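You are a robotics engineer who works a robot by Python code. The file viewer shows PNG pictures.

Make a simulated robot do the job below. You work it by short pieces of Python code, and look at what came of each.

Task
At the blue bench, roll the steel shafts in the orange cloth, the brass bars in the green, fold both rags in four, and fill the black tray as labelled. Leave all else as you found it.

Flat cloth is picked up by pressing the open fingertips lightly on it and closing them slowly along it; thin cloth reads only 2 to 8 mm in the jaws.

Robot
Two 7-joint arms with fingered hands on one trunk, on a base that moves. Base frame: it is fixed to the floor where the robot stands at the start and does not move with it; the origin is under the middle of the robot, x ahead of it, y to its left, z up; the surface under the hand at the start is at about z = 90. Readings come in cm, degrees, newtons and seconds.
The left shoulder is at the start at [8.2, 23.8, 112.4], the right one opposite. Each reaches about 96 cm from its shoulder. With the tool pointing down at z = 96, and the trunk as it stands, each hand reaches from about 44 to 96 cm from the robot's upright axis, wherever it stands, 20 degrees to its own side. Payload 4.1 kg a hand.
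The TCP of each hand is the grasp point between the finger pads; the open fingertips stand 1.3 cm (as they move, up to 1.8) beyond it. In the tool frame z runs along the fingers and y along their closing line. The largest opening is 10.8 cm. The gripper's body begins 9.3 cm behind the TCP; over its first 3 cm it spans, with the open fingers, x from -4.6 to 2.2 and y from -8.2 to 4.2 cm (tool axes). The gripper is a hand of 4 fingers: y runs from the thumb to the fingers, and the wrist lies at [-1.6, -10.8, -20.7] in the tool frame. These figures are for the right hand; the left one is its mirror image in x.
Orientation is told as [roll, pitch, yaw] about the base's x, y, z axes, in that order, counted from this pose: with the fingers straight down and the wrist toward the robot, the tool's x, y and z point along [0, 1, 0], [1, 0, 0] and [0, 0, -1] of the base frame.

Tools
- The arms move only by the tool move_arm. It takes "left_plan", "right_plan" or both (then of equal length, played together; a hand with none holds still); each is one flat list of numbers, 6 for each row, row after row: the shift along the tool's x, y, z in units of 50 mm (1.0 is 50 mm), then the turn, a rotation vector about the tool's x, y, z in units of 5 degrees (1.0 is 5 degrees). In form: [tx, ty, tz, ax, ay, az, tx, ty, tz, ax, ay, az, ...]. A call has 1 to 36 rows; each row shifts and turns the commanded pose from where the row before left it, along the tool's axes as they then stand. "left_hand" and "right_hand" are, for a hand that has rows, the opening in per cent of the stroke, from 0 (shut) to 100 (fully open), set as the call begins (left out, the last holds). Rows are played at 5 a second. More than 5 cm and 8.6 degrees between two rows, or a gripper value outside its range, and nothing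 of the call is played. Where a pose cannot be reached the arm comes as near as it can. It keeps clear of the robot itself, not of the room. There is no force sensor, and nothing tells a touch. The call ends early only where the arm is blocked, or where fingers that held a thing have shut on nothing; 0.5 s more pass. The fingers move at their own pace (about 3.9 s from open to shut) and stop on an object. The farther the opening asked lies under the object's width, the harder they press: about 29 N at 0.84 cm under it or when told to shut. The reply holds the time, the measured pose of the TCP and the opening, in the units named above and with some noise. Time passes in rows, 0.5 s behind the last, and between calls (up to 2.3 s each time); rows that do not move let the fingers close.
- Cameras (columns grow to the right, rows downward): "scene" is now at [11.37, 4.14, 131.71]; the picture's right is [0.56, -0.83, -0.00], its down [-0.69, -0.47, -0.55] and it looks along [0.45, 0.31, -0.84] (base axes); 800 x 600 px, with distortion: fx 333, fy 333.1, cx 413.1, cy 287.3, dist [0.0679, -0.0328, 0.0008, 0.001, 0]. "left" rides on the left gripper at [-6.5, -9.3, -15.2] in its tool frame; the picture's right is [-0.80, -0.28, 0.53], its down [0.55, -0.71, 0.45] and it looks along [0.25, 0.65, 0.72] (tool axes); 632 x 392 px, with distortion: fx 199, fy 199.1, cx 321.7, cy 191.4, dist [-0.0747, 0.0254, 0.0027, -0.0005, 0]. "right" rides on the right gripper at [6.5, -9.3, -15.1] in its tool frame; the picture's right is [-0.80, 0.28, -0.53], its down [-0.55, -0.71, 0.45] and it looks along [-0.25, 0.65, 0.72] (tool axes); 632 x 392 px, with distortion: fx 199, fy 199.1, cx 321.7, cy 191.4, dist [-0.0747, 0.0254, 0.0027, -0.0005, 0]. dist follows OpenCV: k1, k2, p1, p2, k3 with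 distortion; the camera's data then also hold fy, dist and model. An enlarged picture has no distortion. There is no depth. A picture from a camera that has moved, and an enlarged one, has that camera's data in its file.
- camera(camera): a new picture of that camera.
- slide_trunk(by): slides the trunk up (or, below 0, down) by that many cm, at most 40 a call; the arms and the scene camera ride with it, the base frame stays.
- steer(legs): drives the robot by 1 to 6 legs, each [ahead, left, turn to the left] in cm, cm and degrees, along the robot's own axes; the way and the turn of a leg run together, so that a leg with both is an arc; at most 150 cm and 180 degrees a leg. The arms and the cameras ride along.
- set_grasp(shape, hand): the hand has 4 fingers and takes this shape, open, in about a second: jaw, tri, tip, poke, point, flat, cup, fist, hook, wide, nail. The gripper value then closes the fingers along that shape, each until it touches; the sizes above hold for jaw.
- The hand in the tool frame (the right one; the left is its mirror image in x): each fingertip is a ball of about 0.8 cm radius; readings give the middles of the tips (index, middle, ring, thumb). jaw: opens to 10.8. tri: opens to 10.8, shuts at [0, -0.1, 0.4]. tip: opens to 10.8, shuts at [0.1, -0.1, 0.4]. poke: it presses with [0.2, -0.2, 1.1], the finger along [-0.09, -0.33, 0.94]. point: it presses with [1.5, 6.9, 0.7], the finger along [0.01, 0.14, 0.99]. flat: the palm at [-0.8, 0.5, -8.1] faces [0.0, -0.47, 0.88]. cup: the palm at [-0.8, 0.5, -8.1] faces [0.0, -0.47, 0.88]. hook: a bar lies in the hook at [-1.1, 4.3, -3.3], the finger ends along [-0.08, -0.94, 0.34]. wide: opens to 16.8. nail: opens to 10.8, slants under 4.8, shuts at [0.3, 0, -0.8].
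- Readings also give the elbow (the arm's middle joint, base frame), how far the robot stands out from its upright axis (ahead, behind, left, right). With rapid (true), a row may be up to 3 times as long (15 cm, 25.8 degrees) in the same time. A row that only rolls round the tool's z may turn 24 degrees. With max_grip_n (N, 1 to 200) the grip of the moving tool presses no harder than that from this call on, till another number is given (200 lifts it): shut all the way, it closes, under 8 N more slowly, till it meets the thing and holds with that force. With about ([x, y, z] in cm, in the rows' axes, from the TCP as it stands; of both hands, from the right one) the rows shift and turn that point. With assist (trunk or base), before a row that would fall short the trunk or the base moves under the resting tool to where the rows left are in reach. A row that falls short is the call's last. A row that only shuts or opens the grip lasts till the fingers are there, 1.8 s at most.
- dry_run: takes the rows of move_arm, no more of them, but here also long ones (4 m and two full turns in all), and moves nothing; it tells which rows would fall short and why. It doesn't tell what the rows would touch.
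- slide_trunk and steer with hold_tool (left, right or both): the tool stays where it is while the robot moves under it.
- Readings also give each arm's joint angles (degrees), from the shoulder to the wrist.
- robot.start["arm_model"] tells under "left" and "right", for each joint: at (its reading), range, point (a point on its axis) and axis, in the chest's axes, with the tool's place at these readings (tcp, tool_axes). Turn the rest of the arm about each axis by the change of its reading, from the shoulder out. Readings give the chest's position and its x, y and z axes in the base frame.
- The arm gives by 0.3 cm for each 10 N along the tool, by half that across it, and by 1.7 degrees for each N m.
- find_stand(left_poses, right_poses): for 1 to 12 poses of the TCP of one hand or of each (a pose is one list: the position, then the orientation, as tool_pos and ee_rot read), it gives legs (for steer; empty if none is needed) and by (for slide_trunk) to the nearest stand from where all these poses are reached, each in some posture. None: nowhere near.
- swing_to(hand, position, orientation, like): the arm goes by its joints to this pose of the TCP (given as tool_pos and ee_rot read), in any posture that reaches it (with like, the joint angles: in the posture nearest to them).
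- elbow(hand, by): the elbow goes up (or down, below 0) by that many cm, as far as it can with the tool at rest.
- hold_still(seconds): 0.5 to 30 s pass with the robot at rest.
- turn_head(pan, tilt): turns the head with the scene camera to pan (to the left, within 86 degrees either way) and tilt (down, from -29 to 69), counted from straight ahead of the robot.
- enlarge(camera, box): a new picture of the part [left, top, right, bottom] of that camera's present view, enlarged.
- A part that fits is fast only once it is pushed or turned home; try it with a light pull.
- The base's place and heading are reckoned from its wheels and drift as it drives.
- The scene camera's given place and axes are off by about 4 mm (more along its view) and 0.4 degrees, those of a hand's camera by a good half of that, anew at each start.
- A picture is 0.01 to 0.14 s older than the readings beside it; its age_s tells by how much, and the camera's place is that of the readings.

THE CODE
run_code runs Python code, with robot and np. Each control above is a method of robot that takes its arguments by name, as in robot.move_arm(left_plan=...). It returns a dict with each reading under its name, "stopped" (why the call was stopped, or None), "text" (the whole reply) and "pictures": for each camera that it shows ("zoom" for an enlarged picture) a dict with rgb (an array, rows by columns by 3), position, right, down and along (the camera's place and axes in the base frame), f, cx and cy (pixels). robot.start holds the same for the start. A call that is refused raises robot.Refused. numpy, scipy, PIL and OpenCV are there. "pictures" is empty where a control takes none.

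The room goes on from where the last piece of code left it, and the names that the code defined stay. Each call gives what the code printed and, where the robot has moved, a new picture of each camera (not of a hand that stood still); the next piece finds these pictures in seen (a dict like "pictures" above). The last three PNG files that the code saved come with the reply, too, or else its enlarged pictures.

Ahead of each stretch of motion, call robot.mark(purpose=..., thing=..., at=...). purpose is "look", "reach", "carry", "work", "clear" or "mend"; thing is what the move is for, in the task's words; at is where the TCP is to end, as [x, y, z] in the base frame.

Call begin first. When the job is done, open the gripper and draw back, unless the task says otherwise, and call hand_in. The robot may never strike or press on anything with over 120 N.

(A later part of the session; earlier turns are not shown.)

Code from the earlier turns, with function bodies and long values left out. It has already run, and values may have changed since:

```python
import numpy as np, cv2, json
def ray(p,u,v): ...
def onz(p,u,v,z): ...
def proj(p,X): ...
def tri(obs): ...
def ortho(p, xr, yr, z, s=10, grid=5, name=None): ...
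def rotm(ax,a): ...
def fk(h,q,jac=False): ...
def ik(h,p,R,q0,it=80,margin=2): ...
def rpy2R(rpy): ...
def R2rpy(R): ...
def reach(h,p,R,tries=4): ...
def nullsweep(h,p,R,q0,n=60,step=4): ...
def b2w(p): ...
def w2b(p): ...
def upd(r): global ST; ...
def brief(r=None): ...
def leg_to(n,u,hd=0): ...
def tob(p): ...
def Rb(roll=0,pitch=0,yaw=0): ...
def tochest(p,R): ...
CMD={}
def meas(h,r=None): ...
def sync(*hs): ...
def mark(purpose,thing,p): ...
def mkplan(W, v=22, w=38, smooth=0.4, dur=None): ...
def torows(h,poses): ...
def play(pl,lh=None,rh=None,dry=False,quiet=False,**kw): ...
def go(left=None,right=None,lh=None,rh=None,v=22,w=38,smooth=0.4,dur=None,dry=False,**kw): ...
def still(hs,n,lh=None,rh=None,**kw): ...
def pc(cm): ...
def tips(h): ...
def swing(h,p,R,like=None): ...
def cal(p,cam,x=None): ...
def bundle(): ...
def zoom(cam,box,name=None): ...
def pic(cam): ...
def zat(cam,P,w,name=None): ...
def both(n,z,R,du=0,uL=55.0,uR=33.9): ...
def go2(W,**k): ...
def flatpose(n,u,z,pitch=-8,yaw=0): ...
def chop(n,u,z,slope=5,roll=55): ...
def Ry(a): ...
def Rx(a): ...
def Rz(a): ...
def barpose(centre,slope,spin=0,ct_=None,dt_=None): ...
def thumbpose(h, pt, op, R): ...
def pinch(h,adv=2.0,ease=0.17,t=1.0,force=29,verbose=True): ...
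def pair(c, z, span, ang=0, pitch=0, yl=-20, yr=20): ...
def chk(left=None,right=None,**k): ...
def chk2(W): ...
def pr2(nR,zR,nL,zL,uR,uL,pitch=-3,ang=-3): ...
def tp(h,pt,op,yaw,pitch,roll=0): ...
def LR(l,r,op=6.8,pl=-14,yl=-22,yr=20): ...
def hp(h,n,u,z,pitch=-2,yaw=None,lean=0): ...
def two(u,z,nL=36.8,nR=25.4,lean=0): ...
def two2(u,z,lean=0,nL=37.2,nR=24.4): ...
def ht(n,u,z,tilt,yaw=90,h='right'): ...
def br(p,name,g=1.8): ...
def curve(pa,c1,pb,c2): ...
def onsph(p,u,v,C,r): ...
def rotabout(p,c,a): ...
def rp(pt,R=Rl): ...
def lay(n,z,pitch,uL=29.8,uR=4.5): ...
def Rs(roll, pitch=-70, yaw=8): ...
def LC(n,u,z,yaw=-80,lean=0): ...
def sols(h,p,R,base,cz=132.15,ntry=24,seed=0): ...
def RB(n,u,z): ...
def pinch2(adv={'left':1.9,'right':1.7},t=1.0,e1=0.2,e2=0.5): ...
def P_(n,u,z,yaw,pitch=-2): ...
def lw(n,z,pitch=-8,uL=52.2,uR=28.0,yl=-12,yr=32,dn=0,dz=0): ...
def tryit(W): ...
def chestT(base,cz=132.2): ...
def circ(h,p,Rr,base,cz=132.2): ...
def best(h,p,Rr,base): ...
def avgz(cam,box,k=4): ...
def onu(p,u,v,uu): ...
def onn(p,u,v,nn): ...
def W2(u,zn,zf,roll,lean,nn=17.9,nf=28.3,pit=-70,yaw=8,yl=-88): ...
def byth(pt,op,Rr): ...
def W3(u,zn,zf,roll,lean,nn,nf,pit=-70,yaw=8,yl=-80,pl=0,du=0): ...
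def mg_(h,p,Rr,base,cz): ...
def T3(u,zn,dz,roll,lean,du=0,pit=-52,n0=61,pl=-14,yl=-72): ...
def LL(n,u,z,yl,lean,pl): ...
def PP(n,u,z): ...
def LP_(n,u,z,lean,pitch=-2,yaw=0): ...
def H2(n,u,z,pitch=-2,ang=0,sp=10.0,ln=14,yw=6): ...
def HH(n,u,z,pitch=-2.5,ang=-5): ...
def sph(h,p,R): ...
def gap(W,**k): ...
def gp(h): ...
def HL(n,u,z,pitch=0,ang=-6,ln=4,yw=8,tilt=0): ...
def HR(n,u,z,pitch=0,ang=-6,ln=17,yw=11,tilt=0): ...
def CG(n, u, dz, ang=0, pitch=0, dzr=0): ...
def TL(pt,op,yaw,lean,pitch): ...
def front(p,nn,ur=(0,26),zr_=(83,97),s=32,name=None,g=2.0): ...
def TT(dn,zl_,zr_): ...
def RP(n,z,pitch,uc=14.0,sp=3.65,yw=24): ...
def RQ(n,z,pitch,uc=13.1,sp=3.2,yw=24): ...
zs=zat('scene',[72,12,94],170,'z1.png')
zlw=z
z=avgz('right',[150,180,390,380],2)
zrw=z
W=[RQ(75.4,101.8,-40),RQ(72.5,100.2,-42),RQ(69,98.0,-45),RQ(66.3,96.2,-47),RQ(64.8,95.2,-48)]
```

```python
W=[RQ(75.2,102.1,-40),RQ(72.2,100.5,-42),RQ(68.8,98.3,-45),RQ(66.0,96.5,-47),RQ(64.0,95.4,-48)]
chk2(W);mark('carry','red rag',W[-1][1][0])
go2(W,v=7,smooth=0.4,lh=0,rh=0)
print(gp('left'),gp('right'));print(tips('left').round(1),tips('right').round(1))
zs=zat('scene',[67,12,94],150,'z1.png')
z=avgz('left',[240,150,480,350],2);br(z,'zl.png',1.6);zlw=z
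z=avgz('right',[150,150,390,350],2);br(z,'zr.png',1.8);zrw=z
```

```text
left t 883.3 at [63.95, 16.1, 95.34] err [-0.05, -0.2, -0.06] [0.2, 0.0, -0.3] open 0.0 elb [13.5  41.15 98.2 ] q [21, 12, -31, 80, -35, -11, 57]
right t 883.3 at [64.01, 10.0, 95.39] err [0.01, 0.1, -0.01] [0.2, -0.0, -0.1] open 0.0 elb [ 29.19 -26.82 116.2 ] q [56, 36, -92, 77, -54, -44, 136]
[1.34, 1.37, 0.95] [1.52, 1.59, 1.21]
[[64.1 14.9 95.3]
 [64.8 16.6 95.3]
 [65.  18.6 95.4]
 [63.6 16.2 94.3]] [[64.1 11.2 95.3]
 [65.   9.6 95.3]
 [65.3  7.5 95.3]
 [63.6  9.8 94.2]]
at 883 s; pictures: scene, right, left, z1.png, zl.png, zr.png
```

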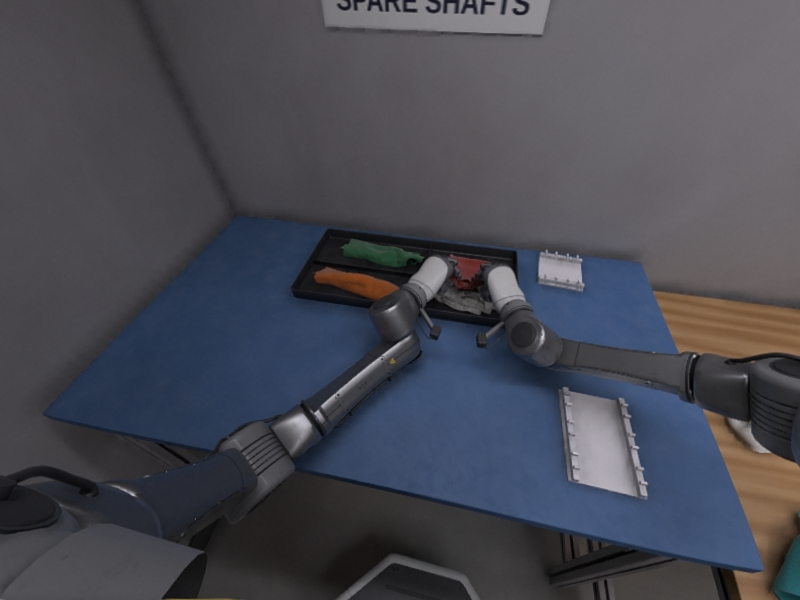

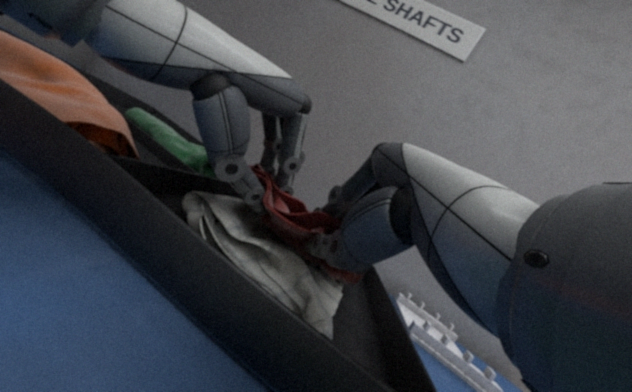

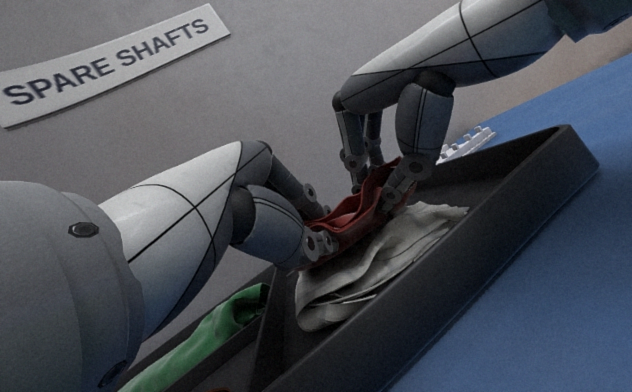

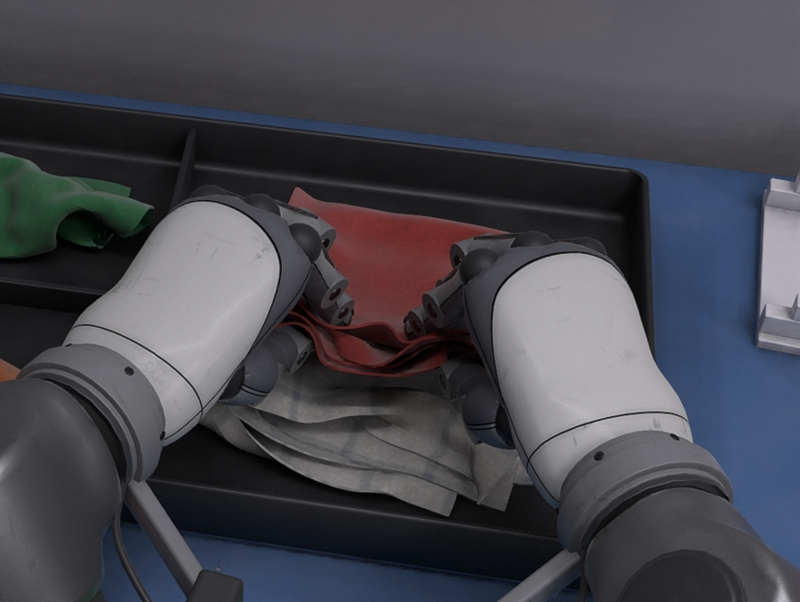

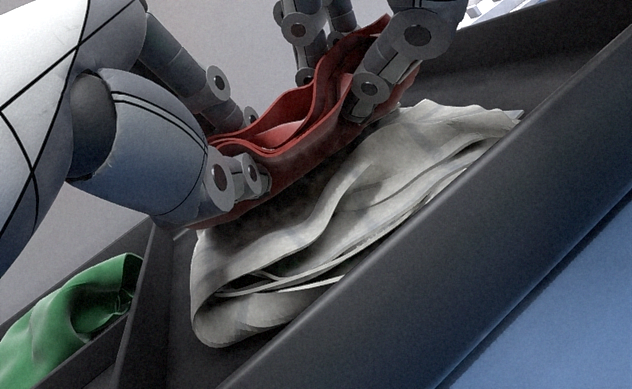

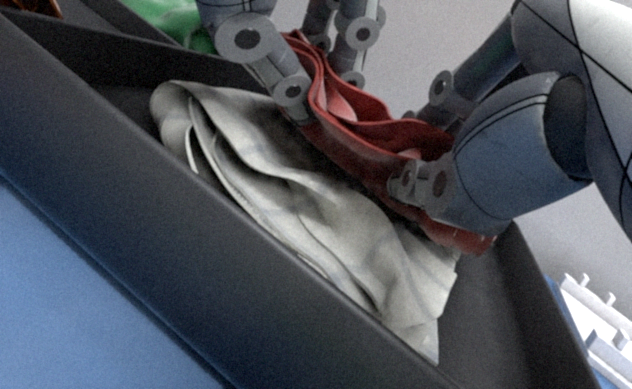

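```python
print('far edge',onz(zs,297,187,93).round(1),onz(zs,505,232,92.5).round(1))
def TQ(n,z,op,pitch=-48,uL=16.7,uR=9.4): return (tp('left',(n,uL,z),op,-24,pitch),tp('right',(n,uR,z),op,24,pitch))
W=[TQ(63.2,94.3,5),TQ(59.3,94.7,5,-46,17.6,8.5),TQ(57.0,97.5,5,-40,18.5,7.6),TQ(56,102,5,-32,20,6)]
print([w[0][0].round(1) for w in W]);print(gap(W,dur=[1.8,0.9,0.5,0.6]));chk2(W)
mark('clear','red rag',W[-1][1][0])
go2(W,dur=[1.8,0.9,0.5,0.6],smooth=0.3,lh=47,rh=47)
zs=zat('scene',[67,12,94],150,'z1.png')
z=avgz('left',[250,190,520,390],2);br(z,'zl.png',1.6);zlw=z
z=avgz('right',[130,190,400,390],2);br(z,'zr.png',1.8);zrw=z
```

```text
far edge [75.4 18.1 93. ] [74.7  7.3 92.5]
[array([64.9, 15.7, 96.9]), array([61.1, 16.5, 97.2]), array([59. , 17.3, 99.8]), array([ 58.3,  18.7, 103.9])]
[2.  1.9 1.8 1.7 1.5 1.4 1.3 1.1 1.  1.  1.2 1.6 1.9 2.3 2.6 3.1 3.6 4.2 4.9 5.4 5.6]
left t 888.8 at [58.26, 18.75, 103.93] err [-0.01, 0.04, -0.02] [-0.2, -0.1, -0.0] open 5.07 elb [ 19.83  54.25 107.5 ] q [34, 36, -50, 110, -2, -49, 56]
right t 888.8 at [58.33, 7.31, 103.92] err [0.05, 0.01, -0.03] [0.2, 0.1, 0.1] open 5.13 elb [ 30.01 -32.53 127.1 ] q [69, 50, -98, 108, -16, -49, 111]
at 889 s; pictures: scene, right, left, z1.png, zl.png, zr.png
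```

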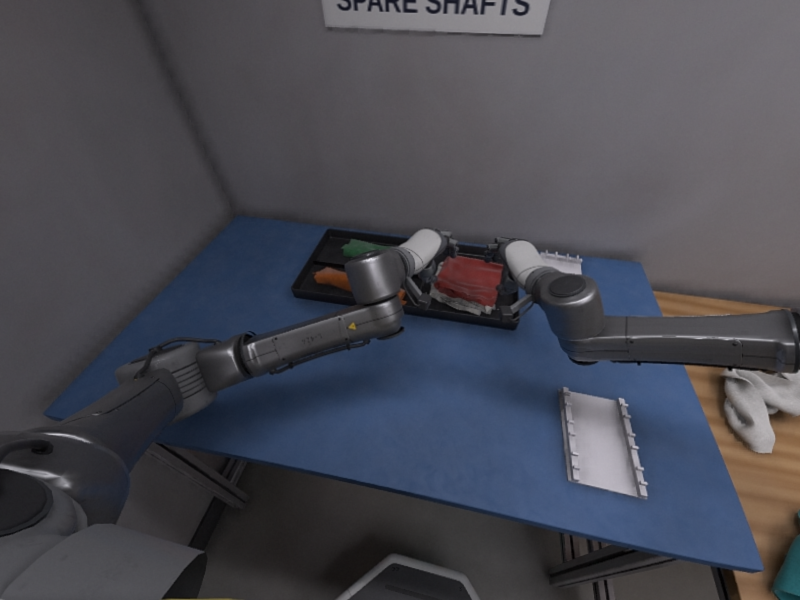

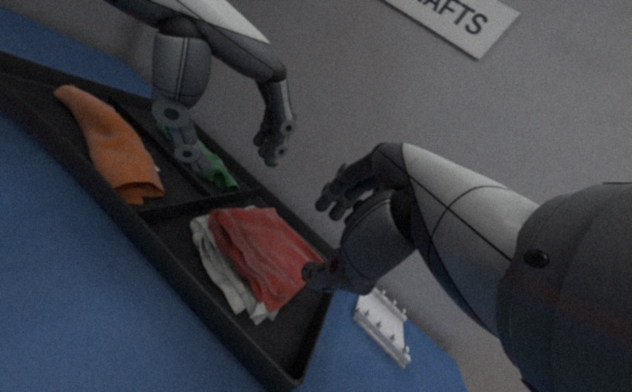

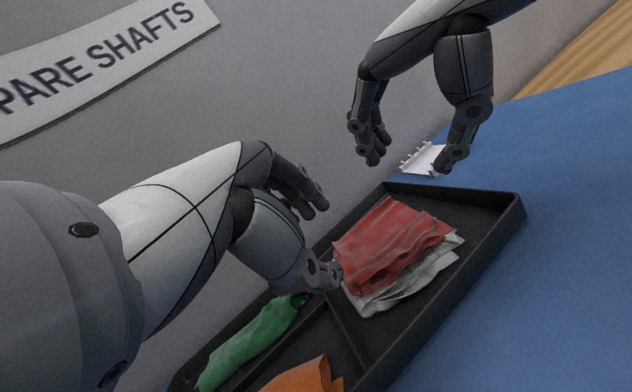

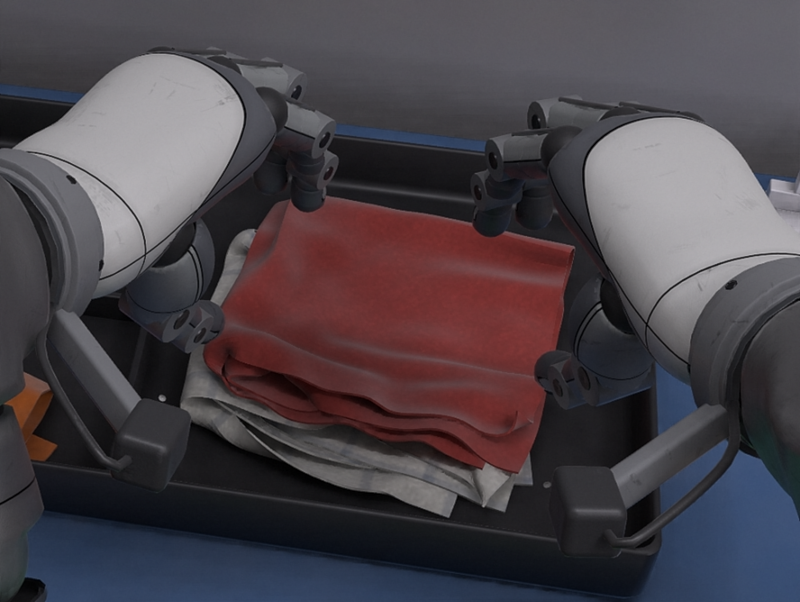

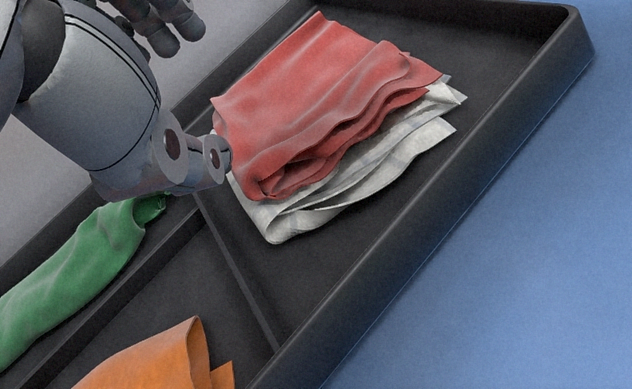

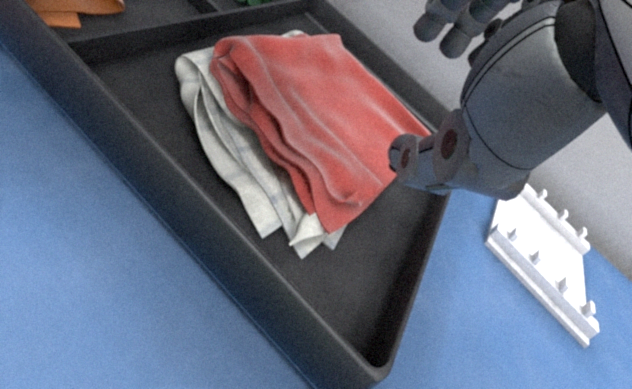

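```python
zs=zat('scene',[66,12,94],134,'z1.png')
z=avgz('left',[325,185,475,325],3);br(z,'zl.png',1.6);zlw=z
z=avgz('right',[180,195,330,330],3);br(z,'zr.png',1.8);zrw=z
print(zs['rgb'].shape,zlw['rgb'].shape,zrw['rgb'].shape)
```

```text
(602, 800, 3) (389, 632, 3) (389, 632, 3)
at 889 s; pictures: z1.png, zl.png, zr.png
```

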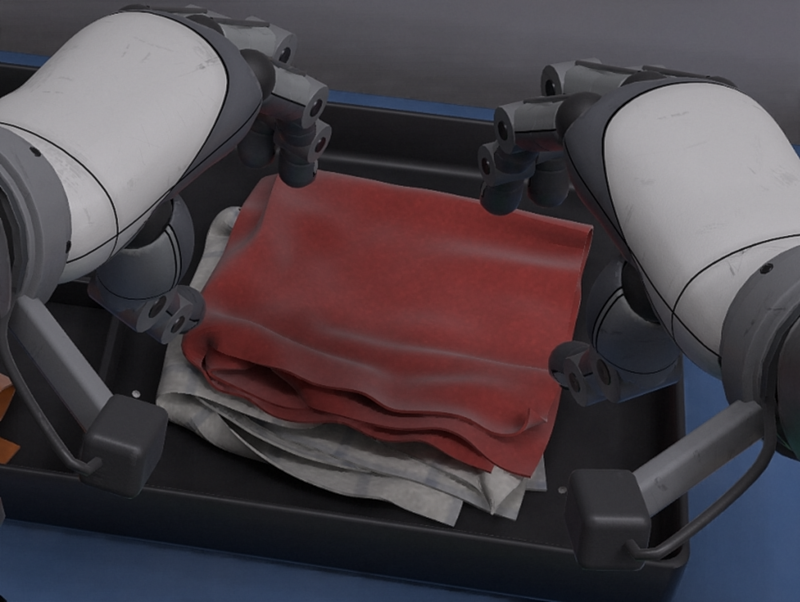

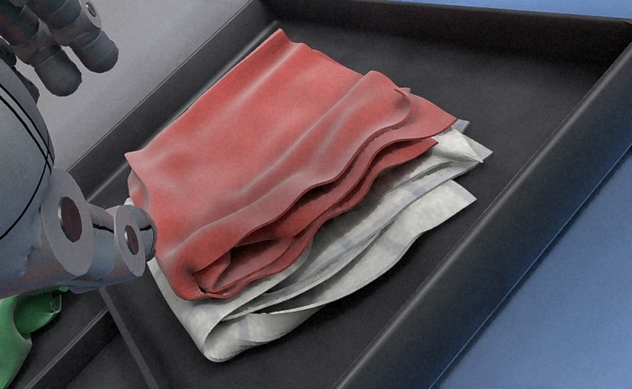

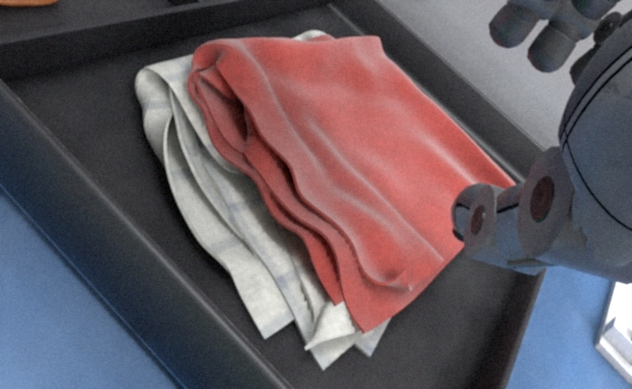

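```python
print('2nd corner',tri([(zs,531,478),(zlw,457,120),(zrw,364,332)]))
print('low corner',tri([(zs,491,473),(zlw,438,142),(zrw,336,306)]))
print('top corner',tri([(zs,546,419),(zlw,410,89),(zrw,410,288)]))
print('far right',tri([(zs,593,226),(zlw,281,28)]))
print('far left',tri([(zlw,125,154),(zrw,380,37)]))
print('spine hem top',tri([(zs,213,349),(zlw,193,274),(zrw,215,66)]))
print('hem mid top',tri([(zs,383,408),(zlw,336,178),(zrw,298,197)]))
print('white low corner',tri([(zs,454,527),(zlw,477,199),(zrw,265,338)]))
```

```text
2nd corner (array([59.71,  5.79, 91.15]), [0.09, 0.1, 0.08])
low corner (array([59.45,  7.41, 91.35]), [0.05, 0.11, 0.07])
top corner (array([62.19,  5.44, 92.09]), [0.05, 0.05, 0.07])
far right (array([73.71,  3.98, 93.14]), [0.09, 0.09])
far left (array([77.05, 18.32, 92.41]), [0.07, 0.07])
spine hem top (array([62.61, 19.76, 92.9 ]), [0.18, 0.26, 0.17])
hem mid top (array([60.93, 11.99, 92.56]), [0.15, 0.16, 0.19])
white low corner (array([57.33,  8.62, 90.04]), [0.07, 0.09, 0.08])
at 889 s; pictures: none, as the robot has not moved
```

```python
sync()
W=[(P_(50,24,106.5,-20,-30),P_(50,1,106.5,20,-30)),(P_(39,34,107,-12,-28),P_(39,-9,107,12,-28))]
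chk2(W);mark('clear','black tray',W[-1][1][0])
go2(W,lh=100,rh=100,v=16)
p=pic('scene')
zs=zat('scene',[67,28,92],270,'z0.png')
z=zat('scene',[68,40,92],134);br(z,'z1.png',1.4)
z=zat('scene',[67,12,92],134);br(z,'z2.png',1.3)
```

```text
left t 891.8 at [39.08, 34.05, 107.15] err [0.08, 0.05, 0.15] [0.2, -0.3, 0.0] open 10.57 elb [ 16.96  69.1  135.9 ] q [71, 79, -120, 144, -30, -68, 119]
right t 891.8 at [38.99, -9.0, 106.97] err [-0.01, -0.0, -0.03] [0.0, -0.2, -0.1] open 10.51 elb [ 20.5  -42.74 138.4 ] q [82, 75, -133, 144, -31, -73, 126]
at 892 s; pictures: scene, right, left, z0.png, z1.png, z2.png
```

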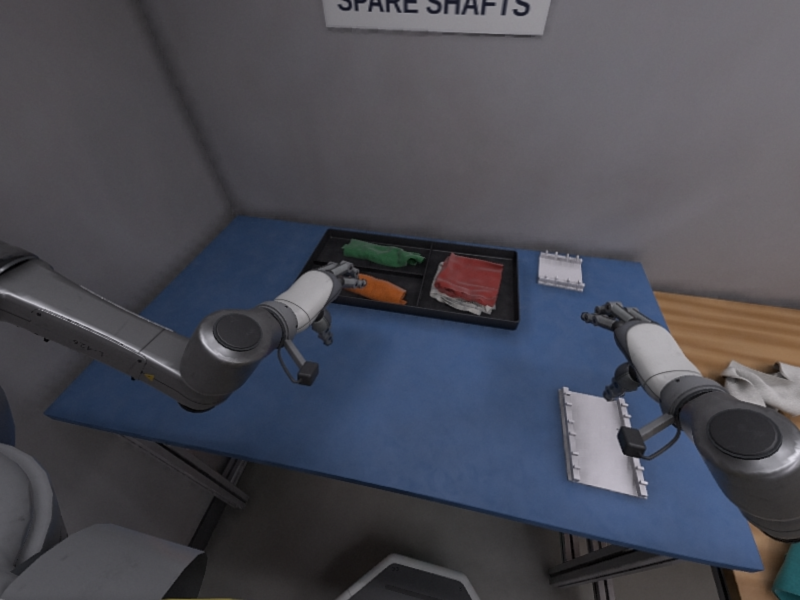

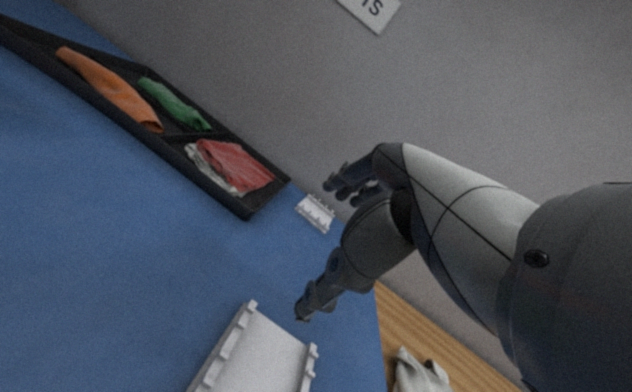

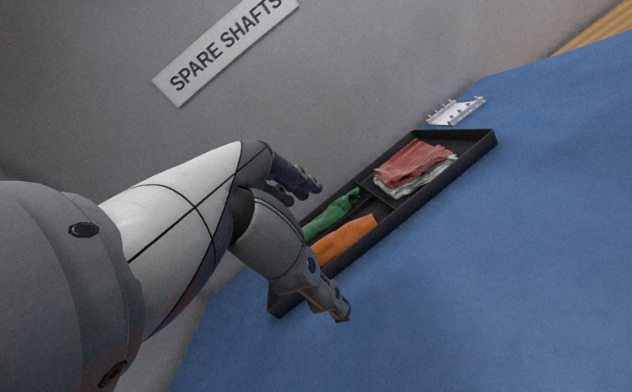

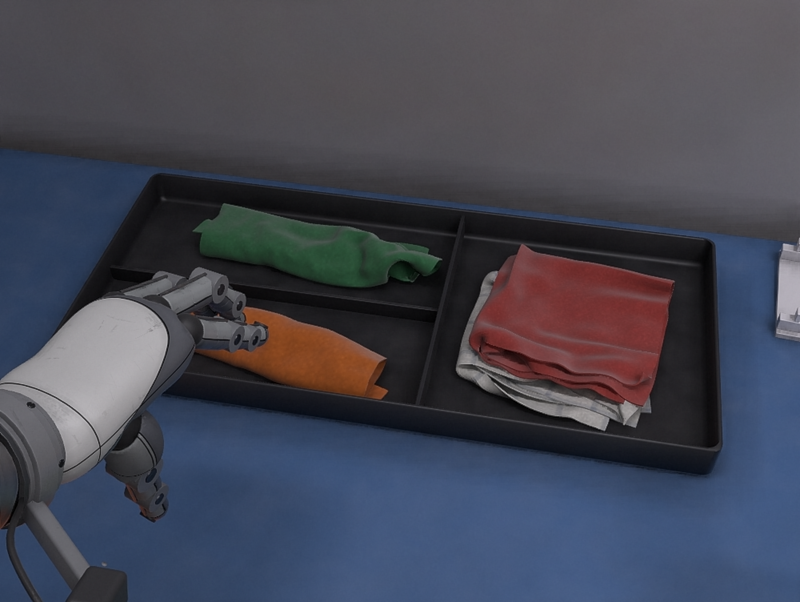

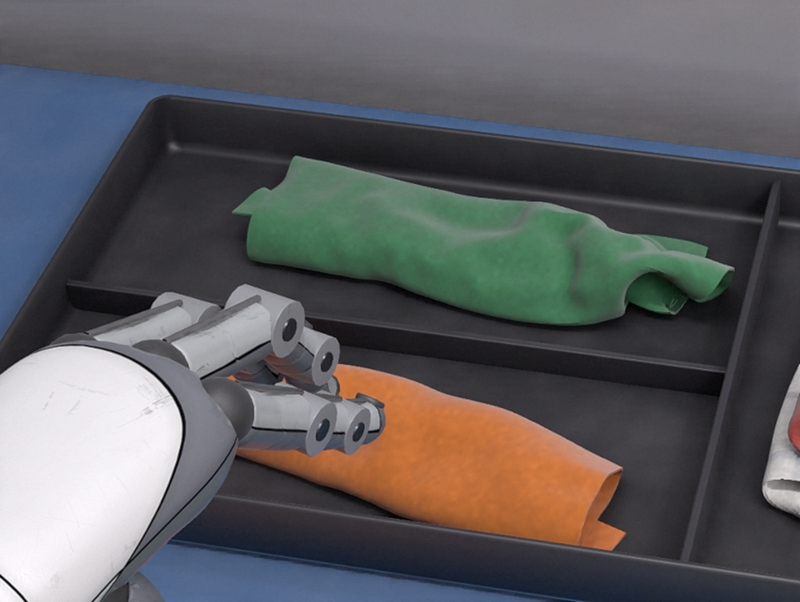

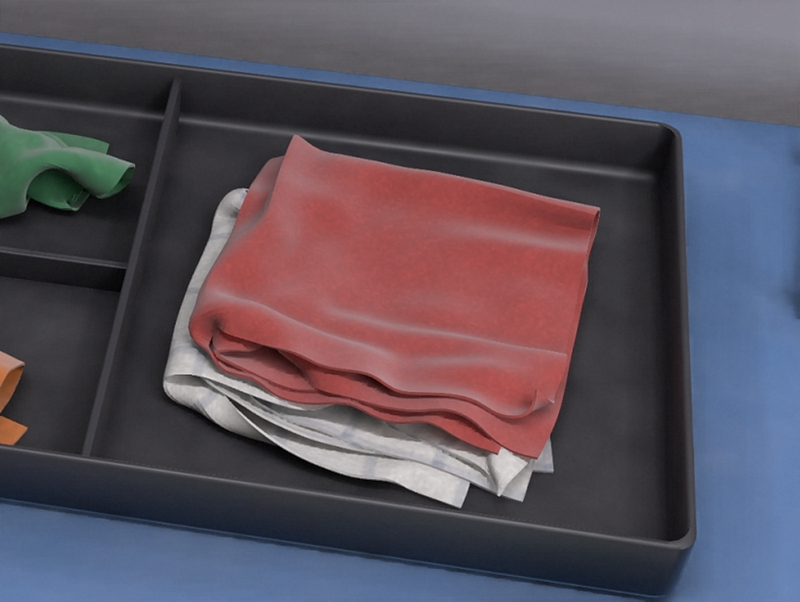

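```python
p0=cal(tob(robot.start['pictures']['scene']),'scene');p1=pic('scene')
a=ortho(p0,(10,92),(-35,95),91,s=6,grid=10);b=ortho(p1,(10,92),(-35,95),91,s=6,grid=10)
br({'rgb':np.vstack([a,b])},'cmp.png',1.3)
z=avgz('right',[45,30,225,150],4);br(z,'zr.png',1.8)
z=avgz('left',[290,150,420,280],3);br(z,'zl.png',1.6)
brief()
```

```text
t 891.8 stopped None | robot n,u,hd [-10.58  11.84] 0.3 out [57.0, 29.0, 65.0, 63.0] chest z 132.43
  left nuz [39.08, 34.05, 107.15] rpy [  0.3 -28.2 -12.1] open 10.57 jaw q [71.3, 79.4, -120.0, 144.1, -29.5, -68.3, 119.1] elb [ 16.96  69.1  135.9 ]
  right nuz [38.99, -9.0, 106.97] rpy [  0.  -28.2  11.9] open 10.51 jaw q [81.7, 75.2, -132.9, 144.1, -30.9, -72.7, 126.3] elb [ 20.5  -42.74 138.4 ]
at 892 s; pictures: cmp.png, zr.png, zl.png
```

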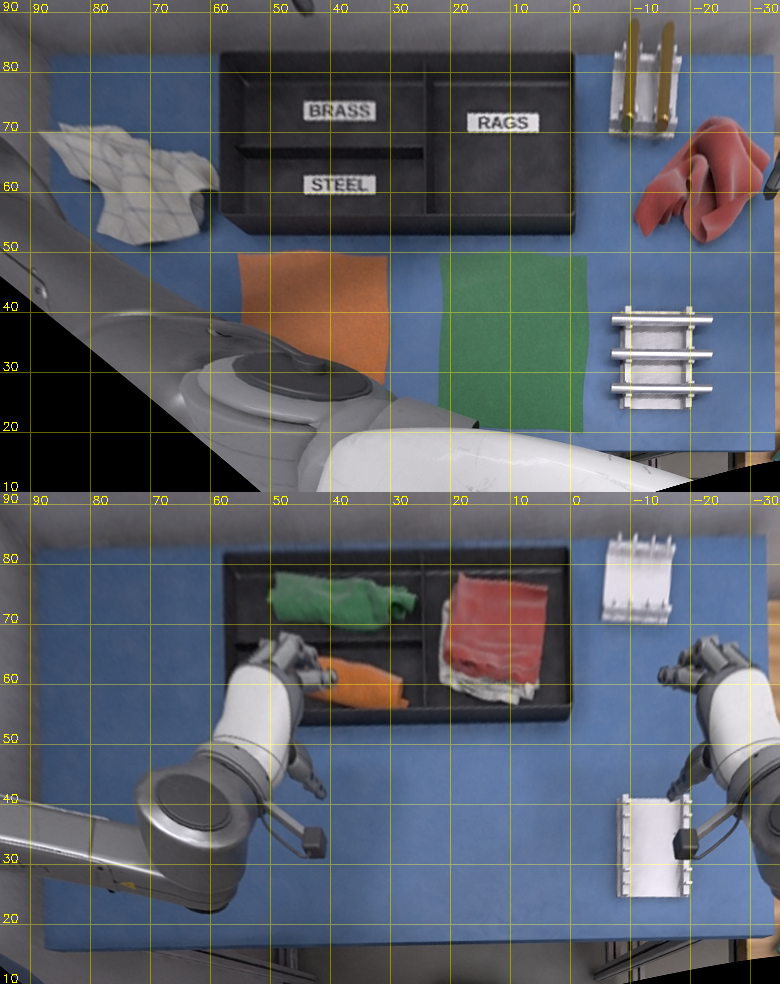

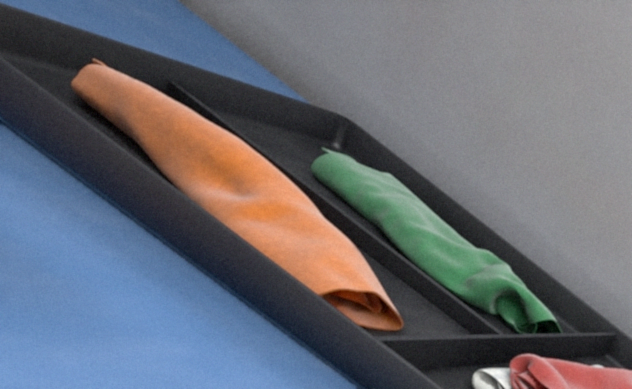

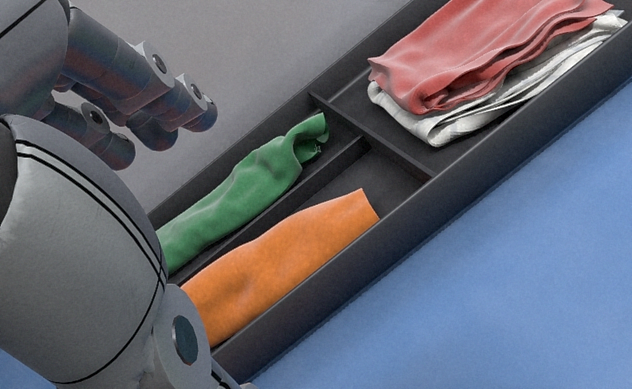

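Request:
hand_in()

```text
Handed in.
```

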